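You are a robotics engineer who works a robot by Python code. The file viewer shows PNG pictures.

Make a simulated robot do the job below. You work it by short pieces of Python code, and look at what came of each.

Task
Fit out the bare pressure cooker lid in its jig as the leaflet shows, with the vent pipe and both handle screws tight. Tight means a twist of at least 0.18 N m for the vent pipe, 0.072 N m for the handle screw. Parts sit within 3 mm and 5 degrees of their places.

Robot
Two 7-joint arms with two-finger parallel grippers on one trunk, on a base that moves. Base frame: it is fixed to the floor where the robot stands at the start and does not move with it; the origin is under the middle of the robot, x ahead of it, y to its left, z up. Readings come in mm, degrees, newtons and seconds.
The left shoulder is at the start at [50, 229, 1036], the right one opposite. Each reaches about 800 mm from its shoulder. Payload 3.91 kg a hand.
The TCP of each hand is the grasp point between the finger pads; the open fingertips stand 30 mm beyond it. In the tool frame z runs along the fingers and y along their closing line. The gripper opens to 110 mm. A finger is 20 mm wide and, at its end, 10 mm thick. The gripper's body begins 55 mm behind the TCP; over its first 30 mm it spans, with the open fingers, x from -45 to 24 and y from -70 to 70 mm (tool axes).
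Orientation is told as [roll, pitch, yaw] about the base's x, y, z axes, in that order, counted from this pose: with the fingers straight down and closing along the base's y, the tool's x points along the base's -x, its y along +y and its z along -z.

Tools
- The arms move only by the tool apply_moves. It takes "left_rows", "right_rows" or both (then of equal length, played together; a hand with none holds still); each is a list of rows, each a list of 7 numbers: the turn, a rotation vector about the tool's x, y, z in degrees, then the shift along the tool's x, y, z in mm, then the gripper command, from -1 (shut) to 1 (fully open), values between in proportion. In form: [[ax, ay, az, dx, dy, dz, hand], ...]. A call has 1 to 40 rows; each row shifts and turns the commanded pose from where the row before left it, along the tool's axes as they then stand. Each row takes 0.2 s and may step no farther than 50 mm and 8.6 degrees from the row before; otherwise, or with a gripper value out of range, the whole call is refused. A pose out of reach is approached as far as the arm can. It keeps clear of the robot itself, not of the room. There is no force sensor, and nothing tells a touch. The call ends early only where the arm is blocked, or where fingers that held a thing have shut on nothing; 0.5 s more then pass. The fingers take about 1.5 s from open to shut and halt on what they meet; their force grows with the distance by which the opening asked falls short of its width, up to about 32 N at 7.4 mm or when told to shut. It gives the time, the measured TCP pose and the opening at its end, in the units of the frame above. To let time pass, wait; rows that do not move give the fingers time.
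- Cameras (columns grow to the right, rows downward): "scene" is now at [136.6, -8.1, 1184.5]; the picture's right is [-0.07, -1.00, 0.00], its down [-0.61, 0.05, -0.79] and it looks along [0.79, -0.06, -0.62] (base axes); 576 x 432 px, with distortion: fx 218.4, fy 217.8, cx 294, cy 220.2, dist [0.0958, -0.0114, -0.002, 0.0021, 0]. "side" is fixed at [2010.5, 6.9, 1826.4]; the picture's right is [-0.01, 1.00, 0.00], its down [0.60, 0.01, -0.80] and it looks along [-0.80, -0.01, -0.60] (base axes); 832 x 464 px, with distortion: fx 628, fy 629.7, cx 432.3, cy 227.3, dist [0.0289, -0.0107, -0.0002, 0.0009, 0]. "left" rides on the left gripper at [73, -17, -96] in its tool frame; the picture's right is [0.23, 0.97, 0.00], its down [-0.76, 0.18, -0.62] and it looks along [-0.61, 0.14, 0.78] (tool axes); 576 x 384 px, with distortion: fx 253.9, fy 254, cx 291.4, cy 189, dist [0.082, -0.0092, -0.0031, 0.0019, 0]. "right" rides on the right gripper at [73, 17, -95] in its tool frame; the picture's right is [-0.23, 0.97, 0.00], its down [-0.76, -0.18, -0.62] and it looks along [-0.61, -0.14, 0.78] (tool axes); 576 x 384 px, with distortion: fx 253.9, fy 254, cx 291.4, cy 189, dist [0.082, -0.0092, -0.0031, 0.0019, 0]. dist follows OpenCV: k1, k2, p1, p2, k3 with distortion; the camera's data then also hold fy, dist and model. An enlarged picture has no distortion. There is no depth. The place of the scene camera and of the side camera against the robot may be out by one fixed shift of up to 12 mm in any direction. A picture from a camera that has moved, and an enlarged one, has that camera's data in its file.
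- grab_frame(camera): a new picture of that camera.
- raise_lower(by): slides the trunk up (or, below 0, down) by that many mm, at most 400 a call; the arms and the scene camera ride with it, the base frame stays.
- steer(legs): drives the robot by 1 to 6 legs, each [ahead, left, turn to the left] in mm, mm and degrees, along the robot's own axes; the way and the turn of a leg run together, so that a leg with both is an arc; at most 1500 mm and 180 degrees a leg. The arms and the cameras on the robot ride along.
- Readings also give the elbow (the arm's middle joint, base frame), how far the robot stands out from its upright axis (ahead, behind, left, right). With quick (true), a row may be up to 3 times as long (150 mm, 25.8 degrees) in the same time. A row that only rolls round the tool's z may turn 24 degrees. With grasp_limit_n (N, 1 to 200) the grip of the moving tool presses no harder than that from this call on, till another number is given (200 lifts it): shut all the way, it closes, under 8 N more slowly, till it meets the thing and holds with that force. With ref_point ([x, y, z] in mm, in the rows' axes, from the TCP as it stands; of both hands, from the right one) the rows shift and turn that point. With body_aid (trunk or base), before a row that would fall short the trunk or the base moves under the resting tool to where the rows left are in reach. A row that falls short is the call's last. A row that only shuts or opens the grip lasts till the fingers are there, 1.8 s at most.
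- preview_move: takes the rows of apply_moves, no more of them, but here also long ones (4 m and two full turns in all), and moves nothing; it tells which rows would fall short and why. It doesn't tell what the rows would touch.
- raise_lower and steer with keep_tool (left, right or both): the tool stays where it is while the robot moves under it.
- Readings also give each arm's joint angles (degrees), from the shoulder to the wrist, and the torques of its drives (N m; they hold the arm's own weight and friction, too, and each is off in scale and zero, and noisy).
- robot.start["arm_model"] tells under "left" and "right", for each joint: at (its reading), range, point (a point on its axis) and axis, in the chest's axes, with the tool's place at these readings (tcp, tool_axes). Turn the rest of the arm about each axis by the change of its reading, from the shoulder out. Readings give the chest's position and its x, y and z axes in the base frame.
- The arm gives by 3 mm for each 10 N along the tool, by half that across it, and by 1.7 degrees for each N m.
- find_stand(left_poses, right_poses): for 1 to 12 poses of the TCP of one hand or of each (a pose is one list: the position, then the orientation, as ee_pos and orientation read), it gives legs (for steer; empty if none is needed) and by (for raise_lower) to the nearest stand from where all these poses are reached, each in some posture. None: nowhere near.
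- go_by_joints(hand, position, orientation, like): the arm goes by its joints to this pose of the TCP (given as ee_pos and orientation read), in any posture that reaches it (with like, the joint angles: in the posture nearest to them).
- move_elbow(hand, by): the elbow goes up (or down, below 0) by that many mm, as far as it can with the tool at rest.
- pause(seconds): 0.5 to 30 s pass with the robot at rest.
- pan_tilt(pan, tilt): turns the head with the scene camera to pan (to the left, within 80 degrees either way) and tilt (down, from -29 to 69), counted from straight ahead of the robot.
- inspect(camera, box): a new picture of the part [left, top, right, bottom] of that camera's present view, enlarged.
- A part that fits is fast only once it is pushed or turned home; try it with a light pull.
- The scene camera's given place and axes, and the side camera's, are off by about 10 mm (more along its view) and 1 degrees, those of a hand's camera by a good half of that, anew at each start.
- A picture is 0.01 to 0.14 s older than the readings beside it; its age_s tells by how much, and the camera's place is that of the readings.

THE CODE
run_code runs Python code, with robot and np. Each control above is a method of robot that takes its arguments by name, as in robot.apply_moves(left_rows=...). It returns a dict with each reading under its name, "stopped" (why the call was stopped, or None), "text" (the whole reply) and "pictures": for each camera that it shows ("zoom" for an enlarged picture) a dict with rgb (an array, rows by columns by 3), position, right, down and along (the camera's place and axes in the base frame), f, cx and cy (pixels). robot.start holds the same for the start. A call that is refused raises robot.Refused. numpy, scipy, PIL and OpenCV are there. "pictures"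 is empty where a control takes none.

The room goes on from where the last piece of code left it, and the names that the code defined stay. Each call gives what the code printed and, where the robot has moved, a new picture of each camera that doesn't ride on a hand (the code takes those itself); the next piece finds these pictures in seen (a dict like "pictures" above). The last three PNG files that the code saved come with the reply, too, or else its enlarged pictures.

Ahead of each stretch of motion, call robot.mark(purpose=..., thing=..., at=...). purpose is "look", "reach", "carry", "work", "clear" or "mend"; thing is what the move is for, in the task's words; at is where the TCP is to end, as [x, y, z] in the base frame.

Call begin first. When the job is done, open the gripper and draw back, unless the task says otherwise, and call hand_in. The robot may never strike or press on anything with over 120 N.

Request:
begin()

```text
The code runs in /workdir/runs/start0.
clock: 0.0
left_ee_pos: [333.8, 249.4, 1194.2]
left_orientation: [0.0, 0.0, -0.1]
left_opening: 110.0
left_joint angles: [-10.6, 139.9, 47.9, 93.0, -36.1, 107.9, -140.9]
left_joint torques: [5.4, 5.66, 2.54, -5.33, 0.05, 0.02, 0.01]
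left_elbow: [108.2, 419.0, 1276.1]
right_ee_pos: [416.6, -25.9, 1167.9]
right_orientation: [0.0, 0.0, 0.0]
right_opening: 109.9
right_joint angles: [126.5, 10.5, -81.7, 68.0, -59.5, 115.2, -112.8]
right_joint torques: [11.5, 0.73, 3.36, -1.87, -0.01, -0.09, 0.03]
right_elbow: [296.3, -262.3, 1222.4]
trunk travel left (down, up): [-256.0, 247.0]
robot x, y, heading: [-1.9, -0.6, -0.1]
stands out: [461.0, 295.0, 492.0, 332.0]
chest position: [-1.1, 0.5, 1036.5]
chest axes: [[1.0, 0.0, 0.0], [0.0, 1.0, 0.0], [0.0, 0.0, 1.0]]
head pan, tilt: [-4.3, 38.0]
at 0 s; pictures: scene, side
```

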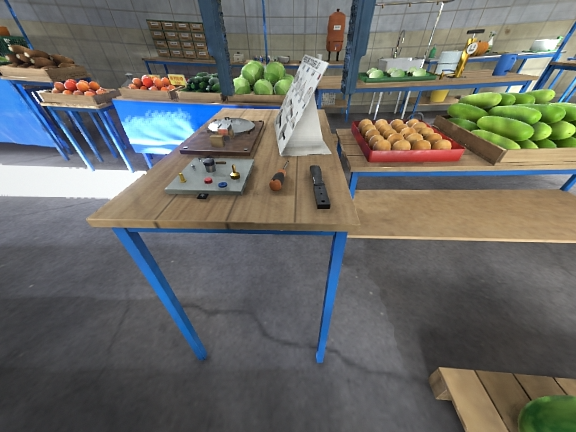

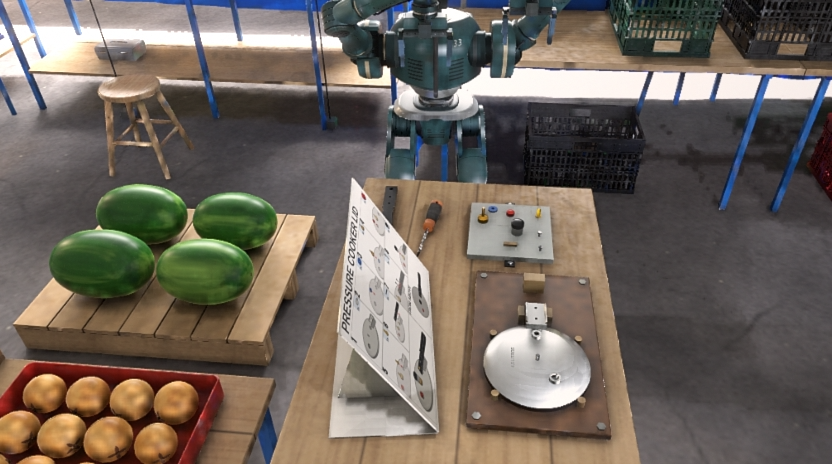

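```python
from PIL import Image
import json
print(robot.start.keys())
print(robot.start['text'])
print(json.dumps(robot.start['arm_model']))
def save(p,name):
    Image.fromarray(p['rgb']).save(name)
r=robot.inspect(camera='side',box=[320,170,460,440]); save(r['pictures']['zoom'],'a.png'); print(r['text'])
r=robot.inspect(camera='side',box=[455,190,575,280]); save(r['pictures']['zoom'],'b.png')
r=robot.inspect(camera='side',box=[460,265,620,440]); save(r['pictures']['zoom'],'c.png')
print({k:v for k,v in r['pictures']['zoom'].items() if k!='rgb'})
```

```text
dict_keys(['stopped', 'text', 'clock', 'left_ee_pos', 'left_orientation', 'left_opening', 'left_joint angles', 'left_joint torques', 'left_elbow', 'right_ee_pos', 'right_orientation', 'right_opening', 'right_joint angles', 'right_joint torques', 'right_elbow', 'trunk travel left (down, up)', 'robot x, y, heading', 'stands out', 'chest position', 'chest axes', 'head pan, tilt', 'pictures', 'arm_model'])
clock: 0.0
left_ee_pos: [333.8, 249.4, 1194.2]
left_orientation: [0.0, 0.0, -0.1]
left_opening: 110.0
left_joint angles: [-10.6, 139.9, 47.9, 93.0, -36.1, 107.9, -140.9]
left_joint torques: [5.4, 5.66, 2.54, -5.33, 0.05, 0.02, 0.01]
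left_elbow: [108.2, 419.0, 1276.1]
right_ee_pos: [416.6, -25.9, 1167.9]
right_orientation: [0.0, 0.0, 0.0]
right_opening: 109.9
right_joint angles: [126.5, 10.5, -81.7, 68.0, -59.5, 115.2, -112.8]
right_joint torques: [11.5, 0.73, 3.36, -1.87, -0.01, -0.09, 0.03]
right_elbow: [296.3, -262.3, 1222.4]
trunk travel left (down, up): [-256.0, 247.0]
robot x, y, heading: [-1.9, -0.6, -0.1]
stands out: [461.0, 295.0, 492.0, 332.0]
chest position: [-1.1, 0.5, 1036.5]
chest axes: [[1.0, 0.0, 0.0], [0.0, 1.0, 0.0], [0.0, 0.0, 1.0]]
head pan, tilt: [-4.3, 38.0]
{"left": {"at": [-10.58, 139.91, 47.89, 92.99, -36.07, 107.86, -140.88], "range": [[-66.0, 170.0], [-23.0, 147.0], [-147.0, 147.0], [2.0, 144.0], [-164.0, 164.0], [-115.0, 115.0], [-172.0, 172.0]], "point": [[50.0, 164.6, 0.0], [50.0, 229.0, 0.0], [63.1, 288.9, 69.9], [108.5, 417.3, 240.1], [183.0, 371.9, 284.9], [333.6, 249.4, 347.5], [333.6, 249.4, 292.5]], "axis": [[0.0, -1.0, 0.0], [0.983, 0.0, -0.1836], [-0.1404, -0.644, -0.752], [0.65, 0.513, -0.5606], [-0.7385, 0.6004, -0.3069], [0.6309, 0.7758, -0.0003], [0.0, 0.0004, 1.0]], "slides": [false, false, false, false, false, false, false], "tcp": [333.6, 249.3, 157.5], "tool_axes": [[-1.0, 0.0, 0.0], [0.0, 1.0, -0.0004], [0.0, -0.0004, -1.0]]}, "right": {"at": [126.5, 10.48, -81.74, 68.02, -59.53, 115.16, -112.8], "range": [[-66.0, 170.0], [-23.0, 147.0], [-147.0, 147.0], [2.0, 144.0], [-164.0, 164.0], [-115.0, 115.0], [-172.0, 172.0]], "point": [[50.0, -164.6, 0.0], [50.0, -229.0, 0.0], [123.5, -245.9, 54.4], [296.2, -265.9, 185.8], [344.1, -196.5, 235.8], [415.7, -26.3, 322.5], [415.7, -26.3, 267.5]], "axis": [[0.0, -1.0, 0.0], [0.5948, 0.0, -0.8039], [0.7905, -0.1818, 0.5849], [-0.6096, -0.1413, 0.78], [0.3507, 0.8344, 0.4252], [-0.9218, 0.3876, -0.0001], [0.0001, 0.0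, -1.0]], "slides": [false, false, false, false, false, false, false], "tcp": [415.7, -26.3, 132.5], "tool_axes": [[-1.0, 0.0001, -0.0001], [0.0001, 1.0, 0.0], [0.0001, 0.0, -1.0]]}}
1.72 times; it has an f, cx and cy of its own
{'position': array([2010.5,    6.9, 1826.4]), 'right': array([-0.0091,  1.    ,  0.    ]), 'down': array([ 0.5952,  0.0054, -0.8035]), 'along': array([-0.8035, -0.0073, -0.5953]), 'f': 1663.2, 'cx': 131.7, 'cy': -99.4, 'age_s': 0.035}
at 0 s; pictures: a.png, b.png, c.png
```

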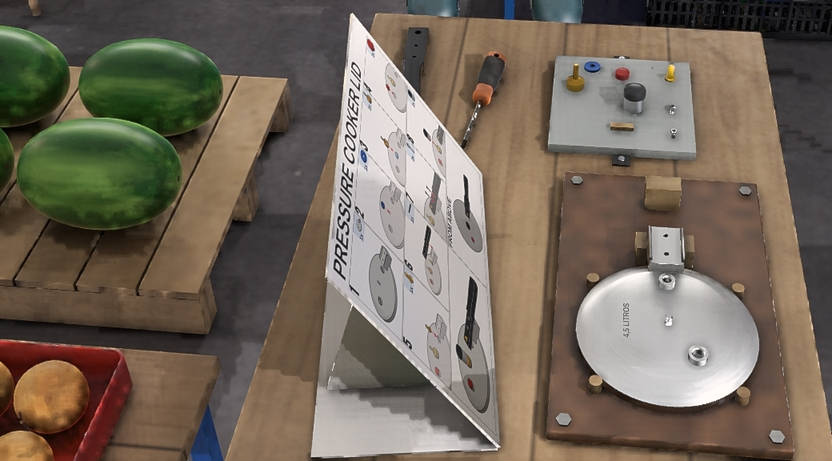

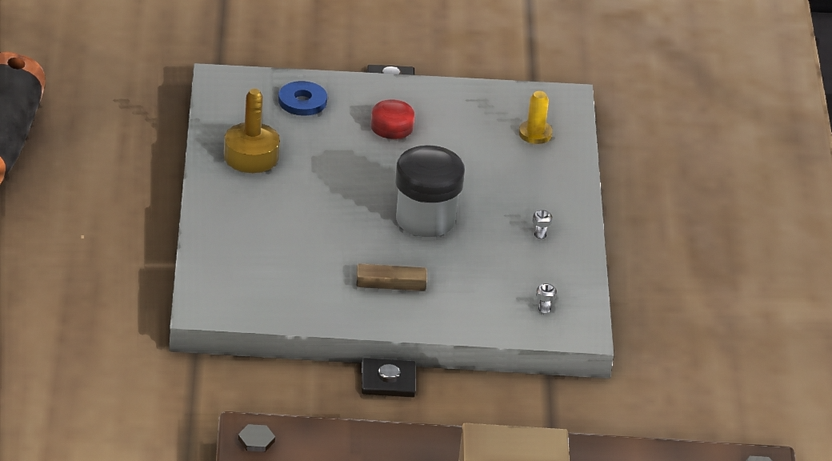

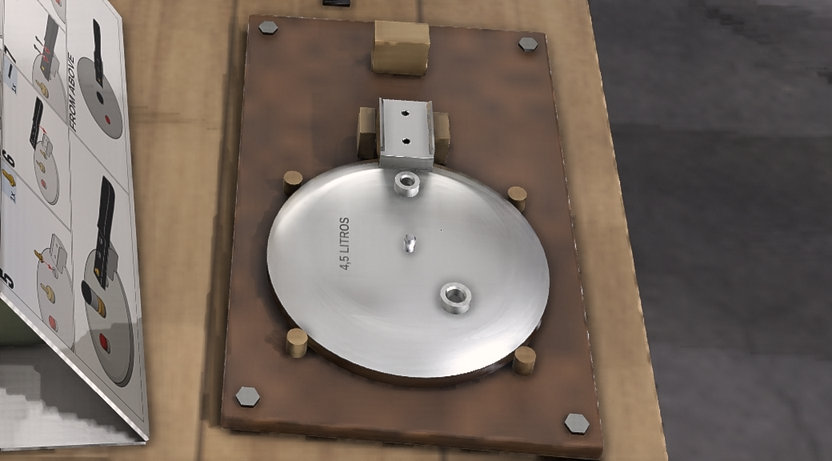

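```python
import cv2
S=robot.start['pictures']
for k in S: print(k,{a:b for a,b in S[k].items() if a!='rgb'})
def Rm(p): return np.array([p['right'],p['down'],p['along']],float)
def proj(p,X):
    X=np.atleast_2d(np.array(X,float)); c=(X-np.array(p['position']))@Rm(p).T
    x=c[:,0]/c[:,2]; y=c[:,1]/c[:,2]
    if p.get('dist') is not None:
        k1,k2,p1,p2,k3=p['dist']; r2=x*x+y*y; f=1+k1*r2+k2*r2*r2+k3*r2**3
        x,y=x*f+2*p1*x*y+p2*(r2+2*x*x), y*f+p1*(r2+2*y*y)+2*p2*x*y
    return np.stack([p['f']*x+p['cx'],p.get('fy',p['f'])*y+p['cy']],1)
def ray(p,uv):
    uv=np.array(uv,float).reshape(-1,1,2)
    K=np.array([[p['f'],0,p['cx']],[0,p.get('fy',p['f']),p['cy']],[0,0,1]])
    d=np.array(p['dist'],float) if p.get('dist') is not None else None
    n=cv2.undistortPoints(uv,K,d).reshape(-1,2)
    v=np.c_[n,np.ones(len(n))]@Rm(p)
    v/=np.linalg.norm(v,axis=1,keepdims=True)
    return v
def onz(p,uv,z):
    v=ray(p,uv); o=np.array(p['position'],float)
    t=(z-o[2])/v[:,2]
    return (o+v*t[:,None]).squeeze()
def tri(obs):
    A=np.zeros((3,3));b=np.zeros(3);L=[]
    for p,uv in obs:
        v=ray(p,uv)[0];o=np.array(p['position'],float);M=np.eye(3)-np.outer(v,v);A+=M;b+=M@o;L.append((M,o))
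    X=np.linalg.solve(A,b)
    return X,[round(float(np.linalg.norm(M@(X-o))),2) for M,o in L]
def zoom(cam,box,name=None):
    r=robot.inspect(camera=cam,box=[float(b) for b in box]); p=r['pictures']['zoom']
    if name: save(p,name)
    return p
np.set_printoptions(precision=2,suppress=True)
z1=zoom('scene',[250,45,370,165],'a.png')
z2=zoom('scene',[160,135,260,210],'b.png')
z3=zoom('scene',[175,100,271,172],'c.png')
```

```text
scene {'position': array([ 136.6,   -8.1, 1184.5]), 'right': array([-0.075 , -0.9972,  0.    ]), 'down': array([-0.6145,  0.0462, -0.7876]), 'along': array([ 0.7853, -0.0591, -0.6162]), 'f': 218.4, 'cx': 294.0, 'cy': 220.2, 'fy': 217.8, 'dist': array([ 0.0958, -0.0114, -0.002 ,  0.0021,  0.    ]), 'model': 'radial', 'age_s': 0.023}
right {'position': array([ 342.4,   -9.3, 1262.7]), 'right': array([2.277e-01, 9.737e-01, 1.000e-04]), 'down': array([ 0.7607, -0.1779,  0.6243]), 'along': array([ 0.6079, -0.1421, -0.7812]), 'f': 253.9, 'cx': 291.4, 'cy': 189.0, 'fy': 254.0, 'dist': array([ 0.082 , -0.0092, -0.0031,  0.0019,  0.    ]), 'model': 'radial', 'age_s': 0.041}
left {'position': array([ 261.3,  230.6, 1290.1]), 'right': array([-2.262e-01,  9.740e-01, -4.000e-04]), 'down': array([0.7615, 0.1771, 0.6235]), 'along': array([ 0.6074,  0.1407, -0.7818]), 'f': 253.9, 'cx': 291.4, 'cy': 189.0, 'fy': 254.0, 'dist': array([ 0.082 , -0.0092, -0.0031,  0.0019,  0.    ]), 'model': 'radial', 'age_s': 0.033}
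side {'position': array([2010.5,    6.9, 1826.4]), 'right': array([-0.0091,  1.    ,  0.    ]), 'down': array([ 0.5952,  0.0054, -0.8035]), 'along': array([-0.8035, -0.0073, -0.5953]), 'f': 628.0, 'cx': 432.3, 'cy': 227.3, 'fy': 629.7, 'dist': array([ 0.0289, -0.0107, -0.0002,  0.0009,  0.    ]), 'model': 'radial', 'age_s': 0.035}
at 0 s; pictures: a.png, b.png, c.png
```

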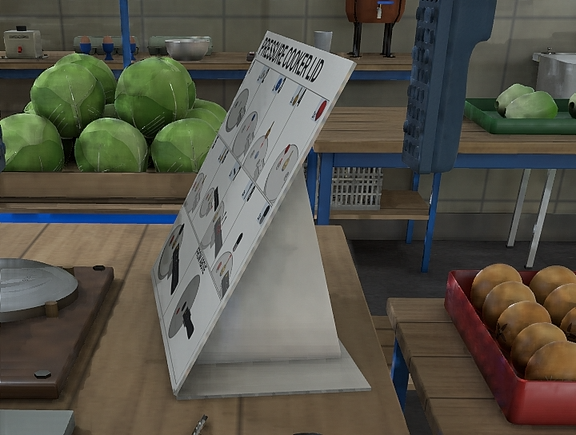

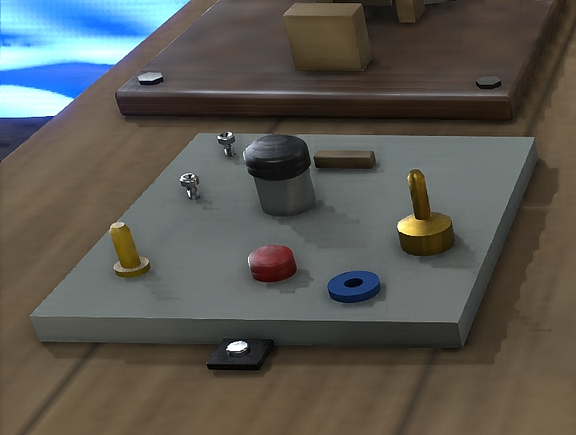

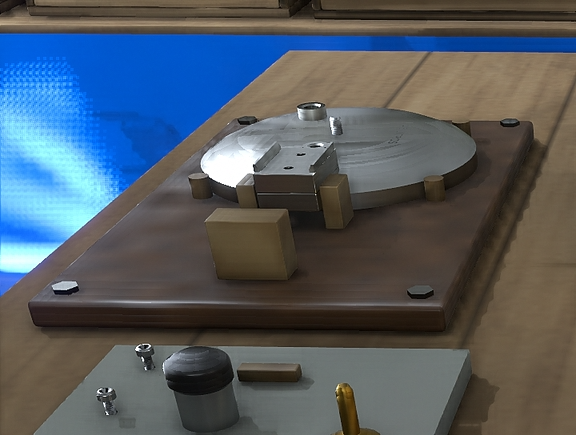

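```python
side=S['side'];scene=S['scene']
zl=zoom('side',[320,170,460,440])
# leaflet corners
cs=[(326,278),(351,13),(483,172),(500,447)]
cz=[(267,31),(356,63),(177,397),(151,275)]
C=[]
for a,b in zip(cs,cz):
    X,e=tri([(zl,a),(z1,b)]);print(X,e);C.append(X)
C=np.array(C)
def mosaic(cam,base,Xs,shape,tw,th):
    uv=proj(base,Xs); out=np.zeros((len(Xs),3),np.float32); best=np.full(len(Xs),-1e9)
    u0,v0=uv.min(0);u1,v1=uv.max(0)
    for u in np.arange(u0-3,u1,tw*0.85):
        for v in np.arange(v0-3,v1,th*0.85):
            m=(uv[:,0]>=u)&(uv[:,0]<=u+tw)&(uv[:,1]>=v)&(uv[:,1]<=v+th)
            if not m.any(): continue
            H,W=base['rgb'].shape[:2]
            uu=min(max(u,0),W-tw);vv=min(max(v,0),H-th)
            p=zoom(cam,[uu,vv,uu+tw,vv+th]); q=proj(p,Xs).astype(np.float32)
            h,w=p['rgb'].shape[:2]
            sc=np.minimum(np.minimum(q[:,0],w-1-q[:,0]),np.minimum(q[:,1],h-1-q[:,1]))
            im=cv2.remap(p['rgb'],q[:,0].reshape(shape),q[:,1].reshape(shape),cv2.INTER_CUBIC).reshape(-1,3)
            k=(sc>best)&(sc>0); out[k]=im[k];best[k]=sc[k]
    return out.reshape(shape+(3,)).astype(np.uint8)
# plane points along side rays
c0=C.mean(0);n=np.linalg.svd(C-c0)[2][2]
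o=zl['position'];Cp=[]
for a in cs:
    v=ray(zl,a)[0];Cp.append(o+v*((c0-o)@n)/(v@n))
Cp=np.array(Cp)
W,H=1600,1500
s,t=np.meshgrid(np.linspace(0,1,W),np.linspace(0,1,H));s=s.reshape(-1,1);t=t.reshape(-1,1)
Xs=(1-t)*((1-s)*Cp[0]+s*Cp[1])+t*((1-s)*Cp[3]+s*Cp[2])
im=mosaic('side',side,Xs,(H,W),138,77)
Image.fromarray(im).save('leaf.png')
```

```text
[1347.95 -143.07 1139.14] [1.85, 1.85]
[ 911.54 -166.42 1136.8 ] [2.14, 2.14]
[901.86 -14.41 880.64] [3.82, 3.82]
[1333.47    8.48  877.78] [4.1, 4.1]
at 0 s; pictures: leaf.png
```

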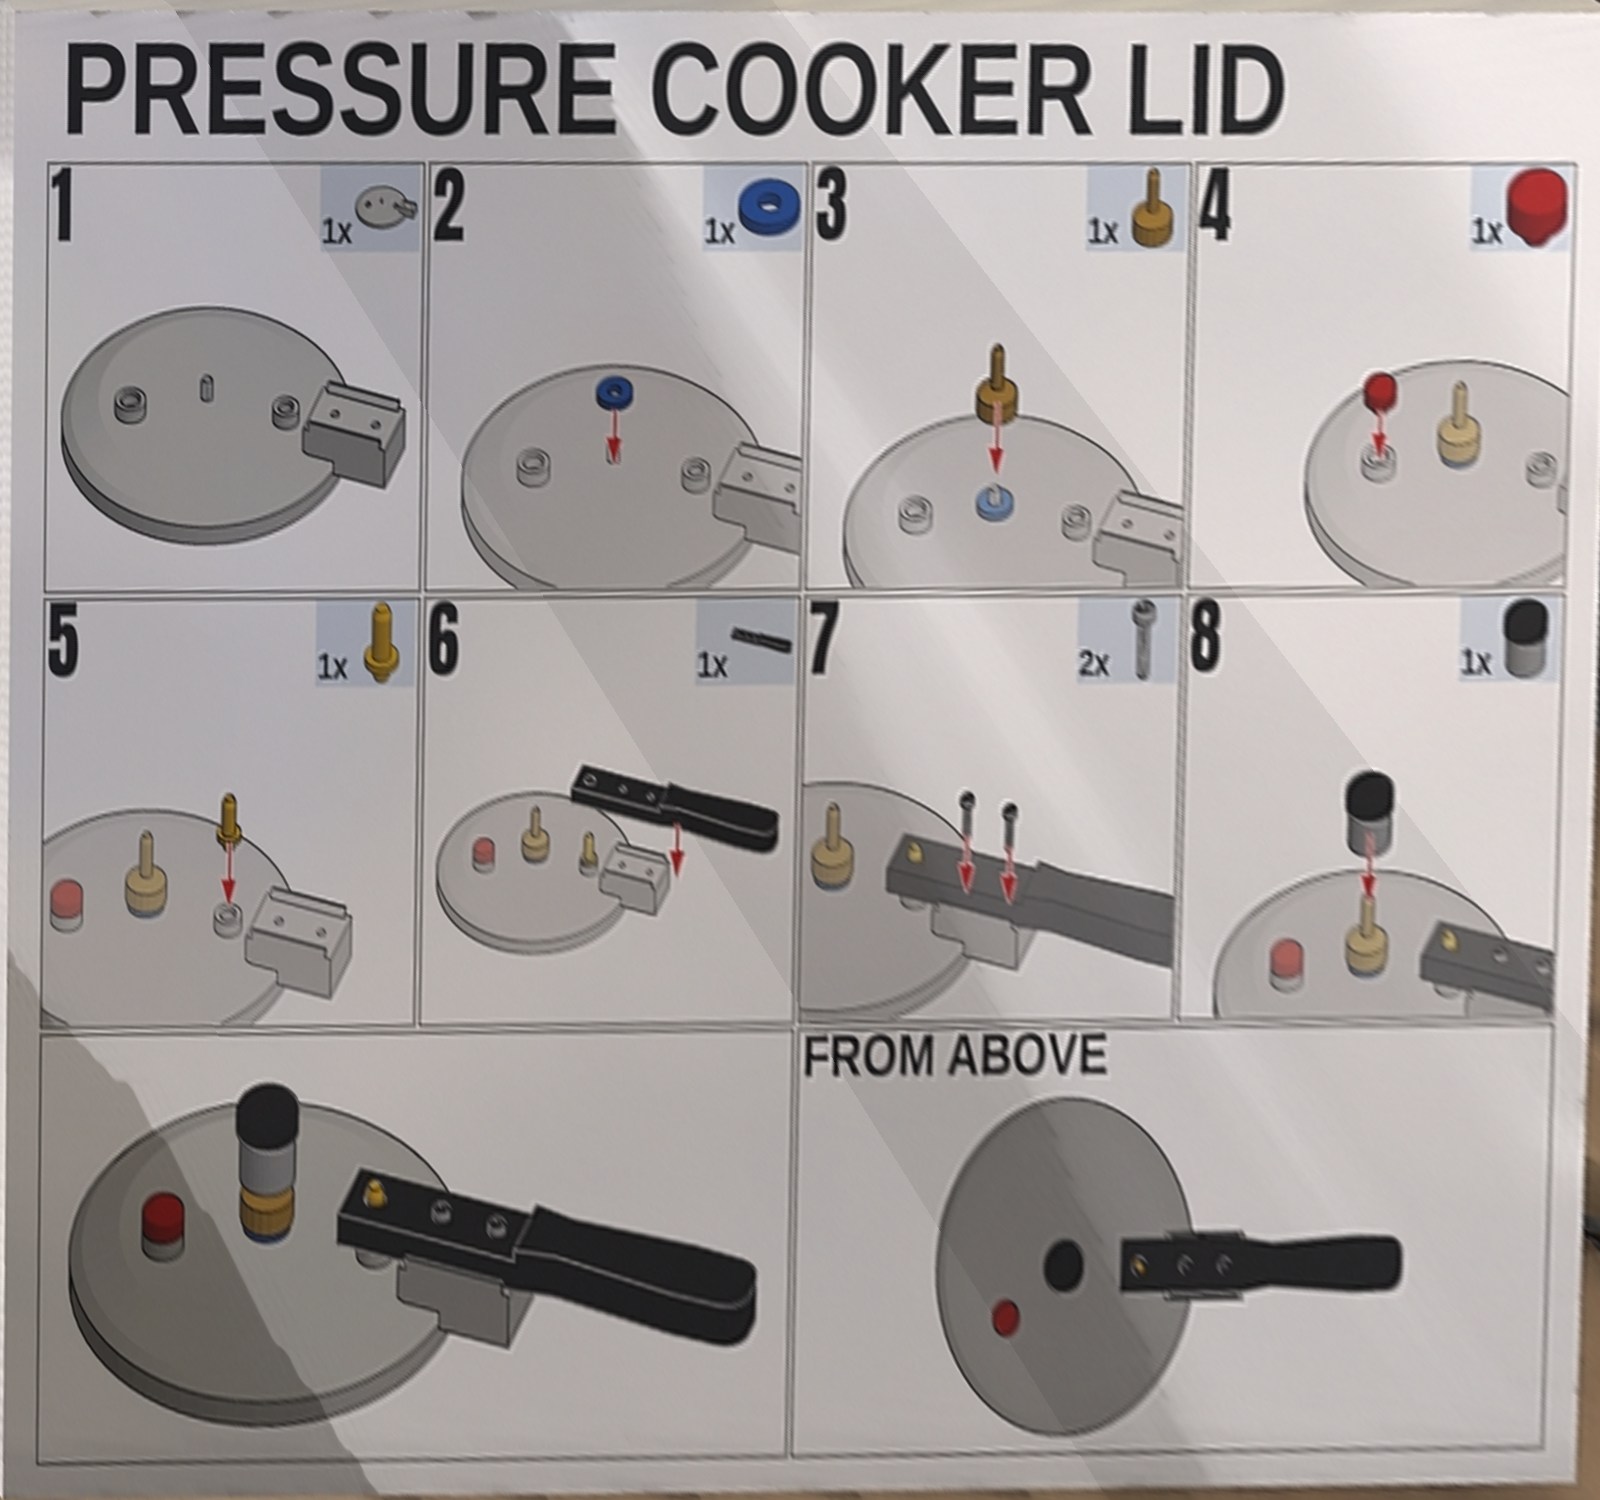

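```python
zb=zoom('side',[455,190,575,280]); zc=zoom('side',[460,265,620,440])
pts={'washer':((303,95),(354,282)),'venttop':((254,91),(415,171)),'red':((393,109),(272,255)),'pin':((540,94),(120,225)),'weight':((430,165),(277,148)),
'screwA':((542,214),(189,177)),'screwB':((546,288),(226,135)),'tray_nr':((193,64),(461,323)),'tray_nl':((594,85),(31,318)),'tray_fr':((171,329),(537,137)),'tray_fl':((613,354),(197,133))}
for k,(a,b) in pts.items(): print(k,*tri([(zb,a),(z2,b)]))
pts={'bossR':((455,293),(311,104)),'stud':((410,236),(335,118)),'bossP':((407,180),(317,145)),'h1':((406,141),(301,154)),'h2':((406,113),(288,167)),'b1':((268,26),(420,290)),'b2':((528,43),(64,286)),'b3':((248,396),(510,121)),'b4':((577,423),(247,119))}
for k,(a,b) in pts.items(): print(k,*tri([(zc,a),(z3,b)]))
print(tri([(side,(366,178)),(scene,(360,226))]),tri([(side,(592,189)),(scene,(87,220))]))
print(onz(side,[(640,463),(270,463)],875))
z4=zoom('scene',[260,150,356,222],'a.png')
z5=zoom('side',[350,178,488,255],'b.png')
Image.fromarray(np.vstack([S['left']['rgb'],S['right']['rgb']])).save('c.png')
```

```text
washer [675.85 147.36 897.2 ] [4.17, 4.17]
venttop [720.23 119.31 930.75] [3.36, 3.36]
red [696.62 189.28 902.48] [5.49, 5.49]
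pin [705.9  258.83 916.92] [6.8, 6.8]
weight [772.61 198.66 923.47] [5.22, 5.22]
screwA [785.98 251.69 904.07] [5.76, 5.76]
screwB [841.77 246.66 903.6 ] [5.48, 5.48]
tray_nr [641.28  94.32 892.92] [3.25, 3.25]
tray_nl [664.63 293.2  893.13] [7.7, 7.7]
tray_fr [854.2   75.34 890.43] [3.43, 3.43]
tray_fl [875.18 274.27 891.91] [5.23, 5.23]
bossR [1249.33  218.83  925.95] [4.1, 4.1]
stud [1199.35  193.65  927.78] [4.37, 4.37]
bossP [1141.76  198.63  924.52] [4.73, 4.73]
h1 [1105.    202.44  928.49] [4.33, 4.33]
h2 [1074.86  206.02  928.65] [4.48, 4.48]
b1 [933.54 110.14 895.37] [3.3, 3.3]
b2 [957.98 325.06 896.6 ] [5.73, 5.73]
b3 [1311.39   74.58  894.92] [4.0, 4.0]
b4 [1333.26  289.64  896.29] [4.73, 4.73]
(array([ 500.12, -188.3 ,  876.22]), [6.97, 6.97]) (array([566.17, 421.29, 879.36]), [11.7, 11.7])
[[1387.75  350.58  875.  ]
 [1394.31 -272.43  875.  ]]
at 0 s; pictures: a.png, b.png, c.png
```

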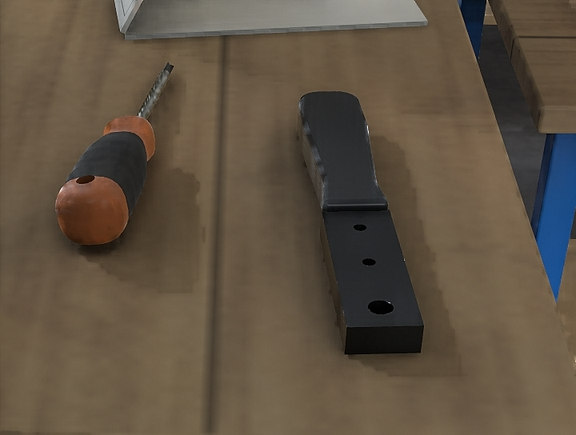

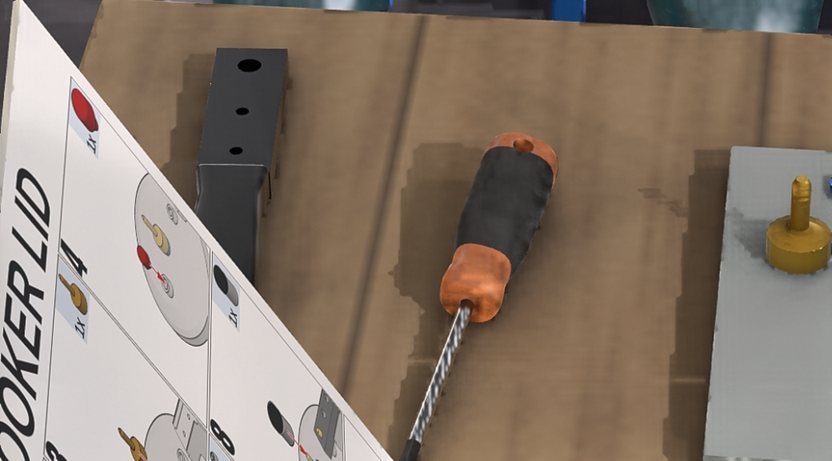

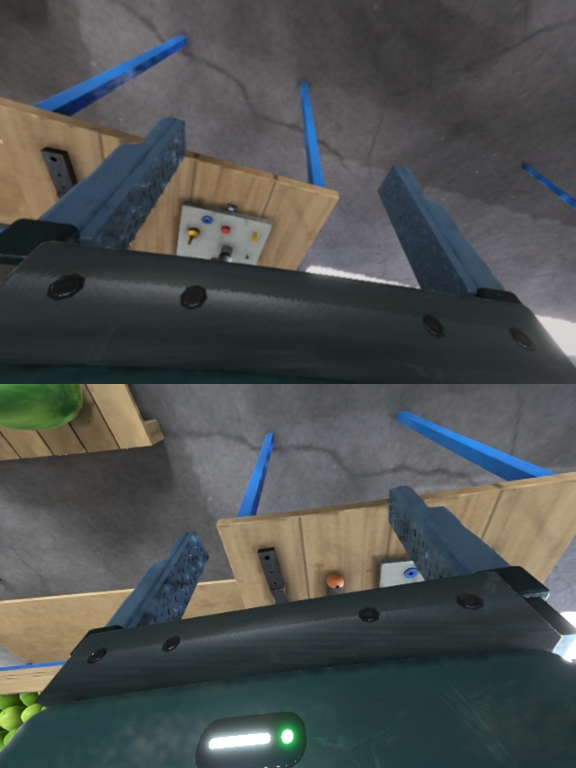

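```python
print(onz(side,[(524,183),(634,192),(720,208),(775,210),(826,200),(831,300),(831,463),(645,463)],0))
print(onz(scene,[(132,171),(98,170),(67,160),(0,200),(0,260),(204,360),(319,362),(150,168)],0))
zr=zoom('side',[300,0,580,200],'a.png')
pts={'hole_big':((249,65),(380,307)),'hole1':((242,111),(369,262)),'hole2':((236,150),(360,227)),'cornerL':((288,49),(346,327)),'cornerR':((217,48),(423,325)),'sdhole':((523,145),(85,179))}
for k,(a,b) in pts.items(): print(k,*tri([(z5,a),(z4,b)]))
print(onz(z4,[(330,93)],900),onz(z4,[(169,66)],885))
r=robot.find_stand(left_poses=[[1199,194,950,0,0,-95],[1249,219,950,0,0,-95],[676,147,925,0,0,-95]],right_poses=[[1040,208,960,0,0,175]]);print(r['text'])
r=robot.find_stand(right_poses=[[650,-120,910,0,0,-8]]);print(r['text'])
r=robot.find_stand(right_poses=[[650,-120,910,0,0,-8],[1199,194,950,0,0,-95],[1249,219,950,0,0,-95],[676,147,925,0,0,-95],[1040,208,960,0,0,175]]);print(r['text'])
zoom('side',[520,222,560,256],'b.png');zoom('scene',[280,155,300,175],'c.png')
```

```text
[[-859.26  475.21    0.  ]
 [-775.55 1043.32    0.  ]
 [-631.36 1438.83    0.  ]
 [-615.76 1705.63    0.  ]
 [-707.23 2001.01    0.  ]
 [  40.34 1657.23    0.  ]
 [ 804.23 1277.7    -0.  ]
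 [ 814.75  682.73    0.  ]]
[[2707.52 1683.45    0.  ]
 [2738.12 2044.15    0.  ]
 [3020.97 2524.68    0.  ]
 [2121.3  2450.82    0.  ]
 [1362.21 1826.86    0.  ]
 [ 606.12  383.48    0.  ]
 [ 552.08 -156.62    0.  ]
 [2787.06 1525.66    0.  ]]
hole_big [ 578.29 -115.16  893.37] [2.91, 2.91]
hole1 [ 614.37 -116.55  892.56] [2.44, 2.44]
hole2 [ 644.62 -117.54  892.27] [2.17, 2.17]
cornerL [564.61 -98.63 893.49] [2.45, 2.45]
cornerR [ 564.47 -130.28  893.28] [3.3, 3.3]
sdhole [664.54   5.88 909.86] [0.54, 0.54]
[ 768.15 -120.12  900.  ] [844.15 -41.08 885.  ]
legs: [[1200.0, 525.0, 0.0], [0.0, 0.0, 90.0]]
by: 200.0
legs: [[150.0, 0.0, 0.0]]
by: 0.0
legs: [[900.0, 600.0, 0.0], [0.0, 0.0, -15.0]]
by: 0.0
at 0 s; pictures: scene, side, a.png, b.png, c.png
```

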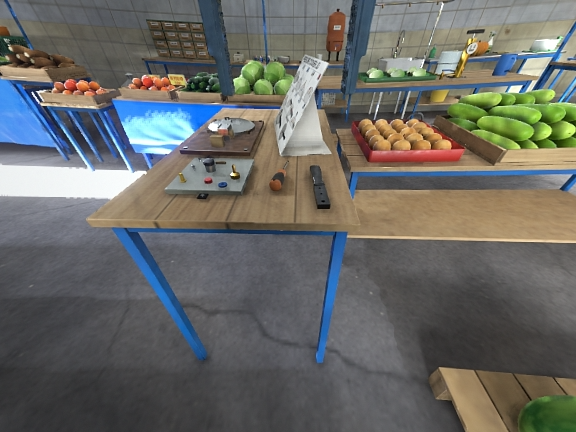

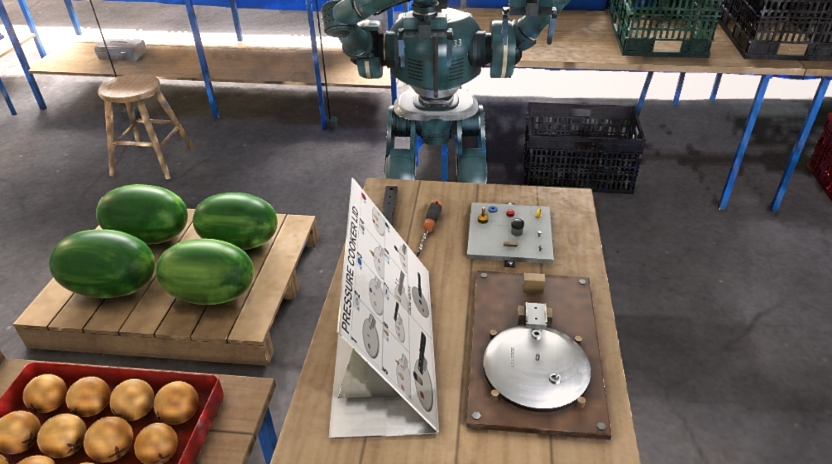

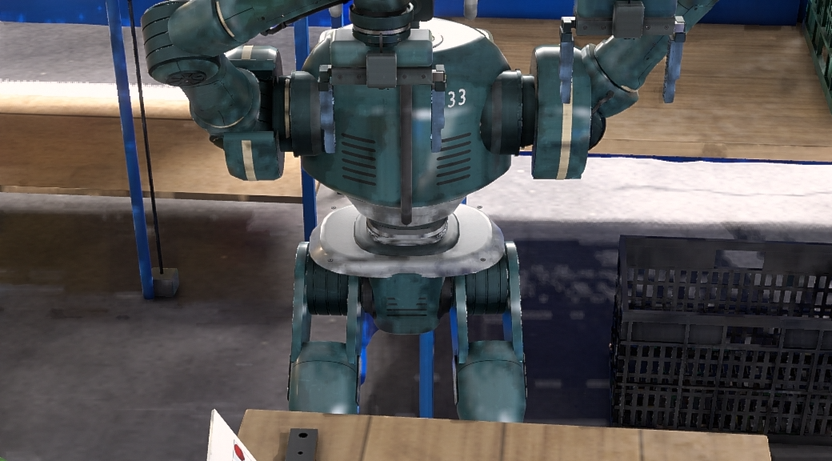

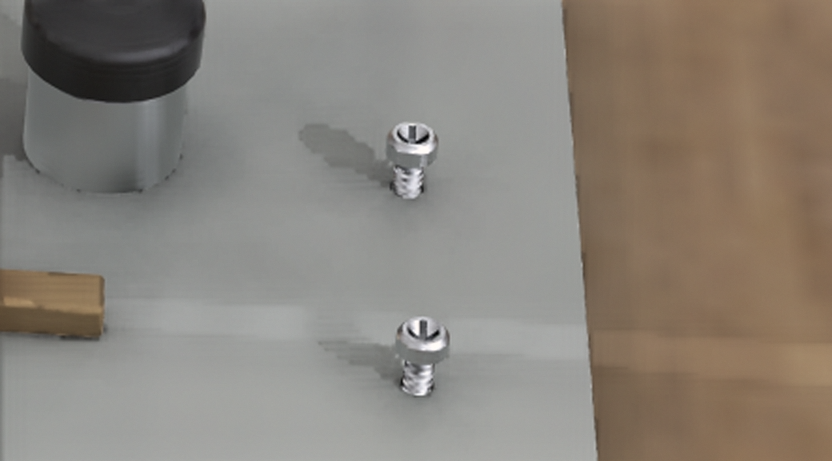

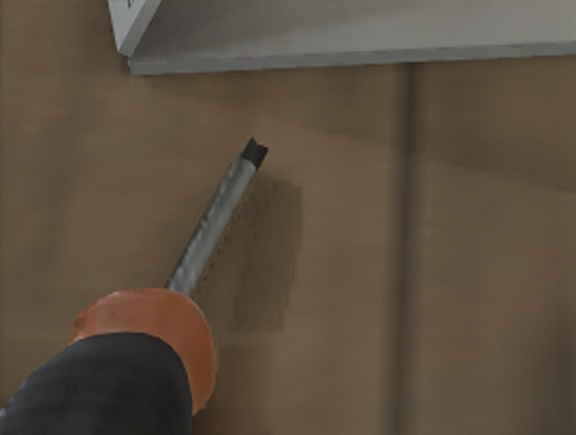

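```python
import time
from scipy.spatial.transform import Rotation as Rot, Slerp
from scipy.optimize import least_squares
R0=np.diag([-1.,1,-1])
def o2R(o): return Rot.from_euler('xyz',o,degrees=True).as_matrix()@R0
def R2o(R): return Rot.from_matrix(R@R0).as_euler('xyz',degrees=True)
AM=robot.start['arm_model']
def fk(h,q):
    m=AM[h];R=np.eye(3);t=np.zeros(3);P=[]
    for i in range(7):
        a=np.array(m['axis'][i]);a=a/np.linalg.norm(a);p=np.array(m['point'][i])
        P.append(R@p+t)
        Ri=Rot.from_rotvec(a*np.radians(q[i]-m['at'][i])).as_matrix()
        t=t+R@(p-Ri@p);R=R@Ri
    return R@np.array(m['tcp'])+t,R@np.array(m['tool_axes']).T,np.array(P)
t0=time.time()
for i in range(4):
    r=robot.grab_frame(camera='left')
    print({k:v for k,v in r.items() if k!='pictures'}, r['pictures']['left']['position'])
print(time.time()-t0)
t0=time.time();p=zoom('left',[170,190,266,254],'a.png');print(time.time()-t0,{k:v for k,v in p.items() if k!='rgb'},p['rgb'].shape)
r=robot.preview_move(right_rows=[[0,0,0,0,0,10,1]]);print({k:v for k,v in r.items() if k!='pictures'})
print([a for a in dir(robot) if not a.startswith('_')])
```

```text
{'stopped': None, 'text': 'taken', 'taken': ''} [ 261.3  230.6 1290.1]
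{'stopped': None, 'text': 'taken', 'taken': ''} [ 261.3  230.6 1290.1]
{'stopped': None, 'text': 'taken', 'taken': ''} [ 261.3  230.6 1290.1]
{'stopped': None, 'text': 'taken', 'taken': ''} [ 261.3  230.6 1290.1]
2.801254987716675
0.7811486721038818 {'position': array([ 261.3,  230.6, 1290.1]), 'right': array([-0.23,  0.97, -0.  ]), 'down': array([0.76, 0.18, 0.62]), 'along': array([ 0.61,  0.14, -0.78]), 'f': 1528.9, 'cx': 724.2, 'cy': -6.3, 'age_s': 0.033} (384, 576, 3)
{'stopped': None, 'text': 'every row is in reach', 'every row is in reach': ''}
['Refused', 'start']
at 0 s; pictures: scene, side, a.png
```

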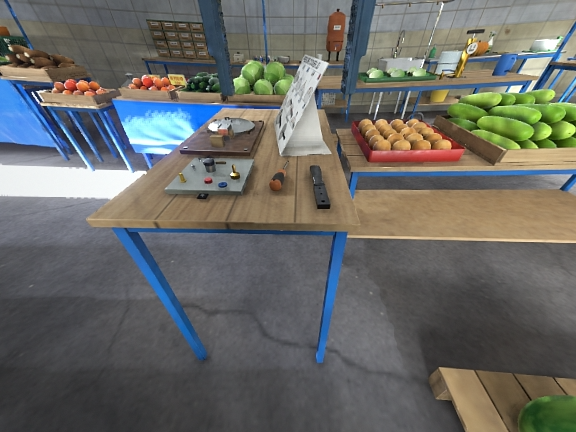

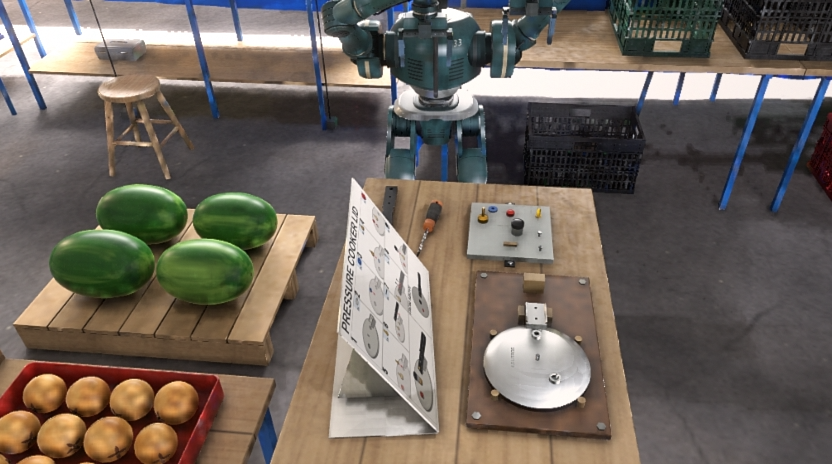

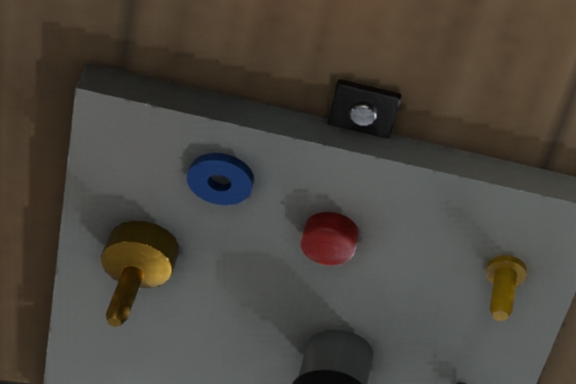

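```python
from PIL import ImageDraw
PT={'washer':[675.9,147.4,897.2],'venttop':[720.2,119.3,930.8],'red':[696.6,189.3,902.5],'pin':[705.9,258.8,916.9],'weight':[772.6,198.7,923.5],'screwA':[786,251.7,904],'screwB':[841.8,246.7,903.6],
'tray_nr':[641.3,94.3,892.9],'tray_nl':[664.6,293.2,893.1],'tray_fr':[854.2,75.3,890.4],'tray_fl':[875.2,274.3,891.9],
'bossR':[1249.3,218.8,926],'stud':[1199.4,193.7,927.8],'bossP':[1141.8,198.6,924.5],'h1':[1105,202.4,928.5],'h2':[1074.9,206,928.7],
'b1':[933.5,110.1,895.4],'b2':[958,325.1,896.6],'b3':[1311.4,74.6,894.9],'b4':[1333.3,289.6,896.3],
'Hbig':[578.3,-115.2,893.4],'H1':[614.4,-116.6,892.6],'H2':[644.6,-117.5,892.3],'sdhole':[664.5,5.9,909.9]}
PT={k:np.array(v,float) for k,v in PT.items()}
CAL={c:np.zeros(6) for c in ['side','scene','left','right']}
VIEWS=[];OBS=[]
def orth(M):
    u,_,vt=np.linalg.svd(M);return u@vt
def corr(p,cam,extra=None,cal=None):
    c=(CAL[cam] if cal is None else cal)
    if extra is not None: c=c+extra
    R=orth(Rm(p)).T
    q=dict(p);q['position']=np.array(p['position'],float)+R@c[:3]
    R2=R@Rot.from_rotvec(np.radians(c[3:])).as_matrix()
    q['right'],q['down'],q['along']=R2.T
    return q
def newview(cam):
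    p=robot.grab_frame(camera=cam)['pictures'][cam]
    VIEWS.append({'cam':cam,'p':p,'e':np.zeros(6),'st':dict(ST)});return len(VIEWS)-1
ST={k:v for k,v in robot.start.items() if k not in('pictures','arm_model','text')}
def vp(vi,p=None):
    v=VIEWS[vi];return corr(v['p'] if p is None else p,v['cam'],v['e'])
def zoomat(vi,X,mag=6):
    v=VIEWS[vi];H,W=v['p']['rgb'].shape[:2];u=proj(vp(vi),X)[0]
    w,h=W/mag,H/mag
    x0=min(max(u[0]-w/2,0),W-w);y0=min(max(u[1]-h/2,0),H-h)
    return zoom(v['cam'],[x0,y0,x0+w,y0+h])
def crop(p,c,half,size):
    s=size/(2*half)
    M=np.array([[s,0,size/2-s*c[0]],[0,s,size/2-s*c[1]]])
    q=dict(p);q['rgb']=cv2.warpAffine(p['rgb'],M,(size,size),flags=cv2.INTER_CUBIC)
    q['f']=p['f']*s;q['cx']=s*p['cx']+M[0,2];q['cy']=s*p['cy']+M[1,2];q.pop('fy',None)
    return q
SHEETS={}
def sheet(vi,names,fn,mm=16,size=300,cols=4,gain=1.0,pts=None):
    cells=[]
    for n in names:
        X=(pts or {}).get(n,PT.get(n));z=zoomat(vi,X);zc_=vp(vi,z);c=proj(zc_,X)[0]
        d=(X-zc_['position'])@zc_['along']
        cells.append((n,crop(z,c,mm*z['f']/d,size)))
    rows=(len(cells)+cols-1)//cols
    im=Image.new('RGB',(cols*size,rows*size));dr=ImageDraw.Draw(im)
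    for i,(n,q) in enumerate(cells):
        x,y=(i%cols)*size,(i//cols)*size
        im.paste(Image.fromarray((255*(q['rgb']/255.)**(1/gain)).astype(np.uint8)),(x,y));dr.text((x+4,y+4),n,fill=(255,255,0))
        cx,cy=x+size//2,y+size//2
        dr.ellipse([cx-1,cy-1,cx+1,cy+1],fill=(0,255,0));dr.rectangle([x,y,x+size,y+size],outline=(0,0,0))
    im.save(fn);SHEETS[fn]=(vi,cells,size,cols)
def pick(fn,d,sig=1.5):
    vi,cells,size,cols=SHEETS[fn]
    for n,uv in d.items():
        i=int(uv[1]//size)*cols+int(uv[0]//size);q=cells[i][1]
        u,v=uv[0]%size,uv[1]%size
        OBS[:]=[o for o in OBS if not(o[0]==vi and o[1]==n)]
        OBS.append((vi,n,np.array([(u-q['cx'])/q['f'],(v-q['cy'])/q['f']]),(uv[2] if len(uv)>2 else sig)/q['f']))
v_side=newview('side');sheet(v_side,list(PT),'s_side.png',cols=6,size=240,gain=1.2)
v_sc0=newview('scene');sheet(v_sc0,list(PT),'s_sc0.png',cols=6,size=240,gain=1.3)
```

```text
at 0 s; pictures: s_side.png, s_sc0.png
```

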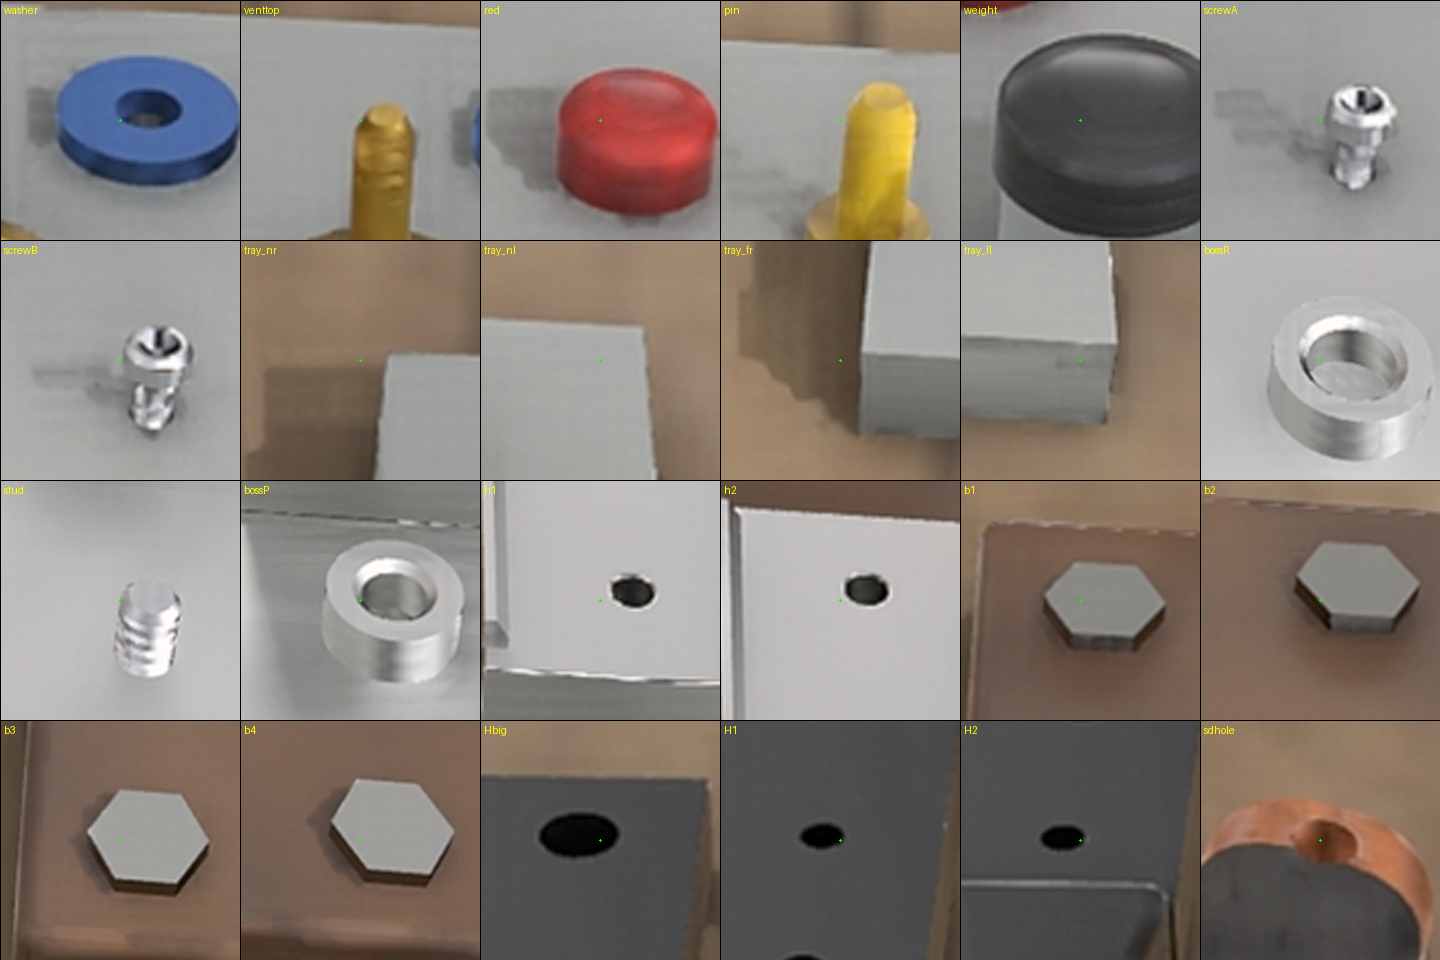

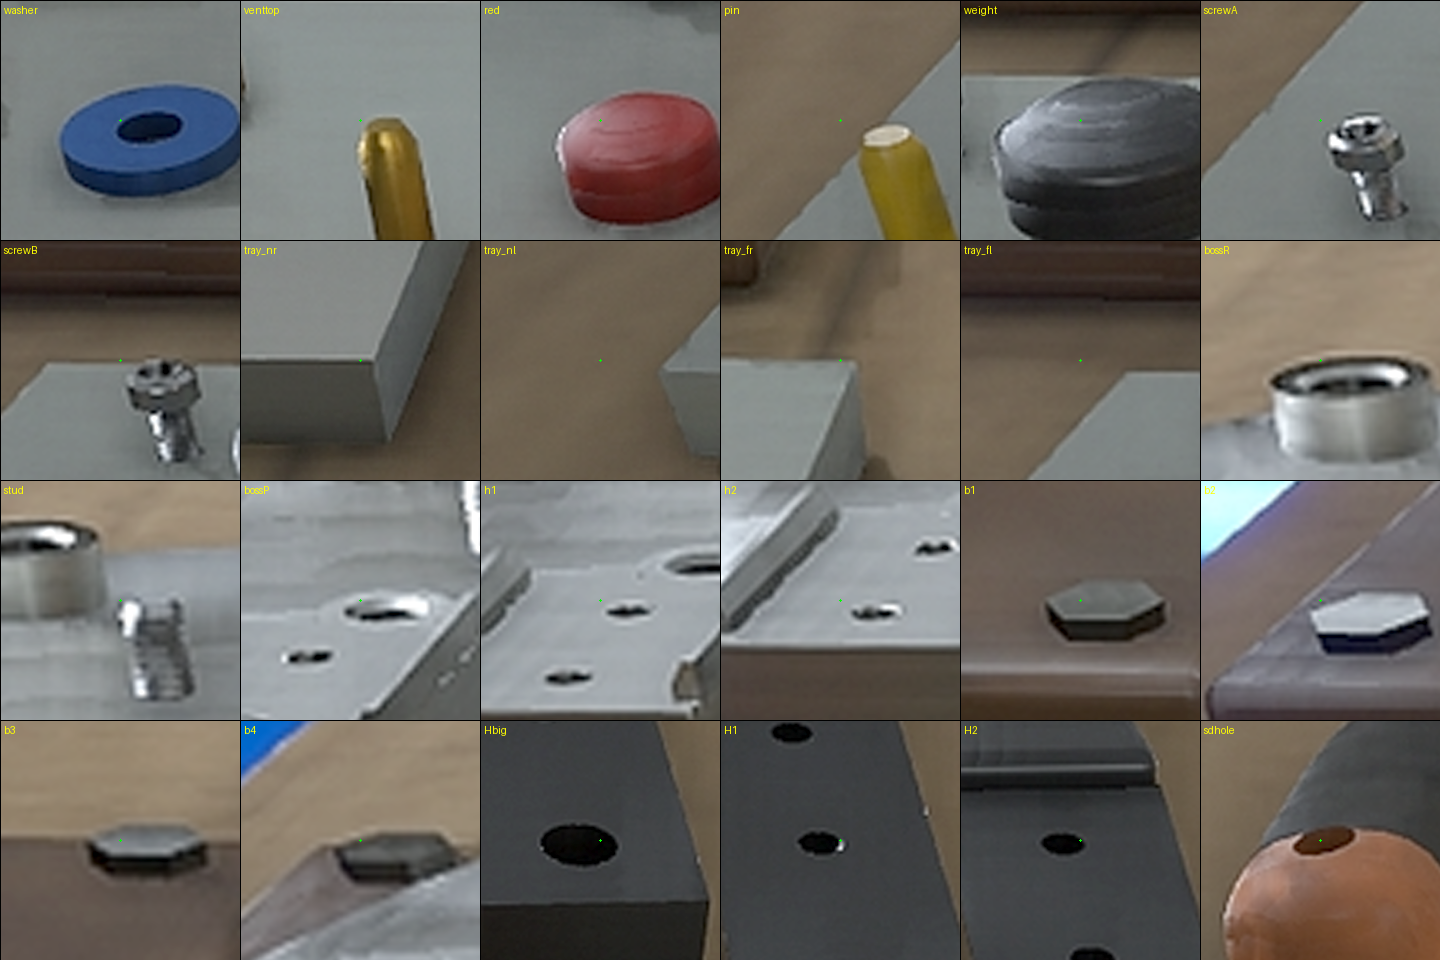

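```python
pick('s_side.png',{'washer':(148,108),'venttop':(385,116),'pin':(882,97),'screwA':(1361,101),'screwB':(158,342),'tray_nr':(386,353),'tray_nl':(643,326),'tray_fr':(862,352),'tray_fl':(1117,343),'bossR':(1353,357),'stud':(149,597),'bossP':(395,588),'h1':(632,591),'h2':(866,589),'b1':(1104.5,599),'b2':(1357,579),'b3':(148,836),'b4':(392,827),'Hbig':(579,835),'H1':(822,836),'H2':(1063,838),'sdhole':(1325,840,3)})
pick('s_sc0.png',{'washer':(150,127),'venttop':(386,124),'pin':(886,135),'screwA':(1364,128),'screwB':(162,369),'tray_nr':(374,360),'tray_nl':(661,370),'tray_fr':(856,362),'tray_fl':(1125,372),'bossR':(1354,376),'stud':(151,605,3),'bossP':(389,609),'h1':(628,610),'h2':(876,611),'b1':(1105,601),'b2':(1370,612),'b3':(146,838),'b4':(395,846,3),'Hbig':(579,845),'H1':(821,843),'H2':(1063,843.5),'sdhole':(1324,841,3)})
v_l0=newview('left');sheet(v_l0,['washer','venttop','red','pin','tray_nr','tray_nl','screwA','Hbig','H1','H2'],'s_l0.png',cols=5,size=240,gain=1.4,mm=20)
v_r0=newview('right');sheet(v_r0,['washer','tray_nr','Hbig','H1','H2','sdhole'],'s_r0.png',cols=6,size=240,gain=1.4,mm=20)
```

```text
at 0 s; pictures: s_l0.png, s_r0.png
```

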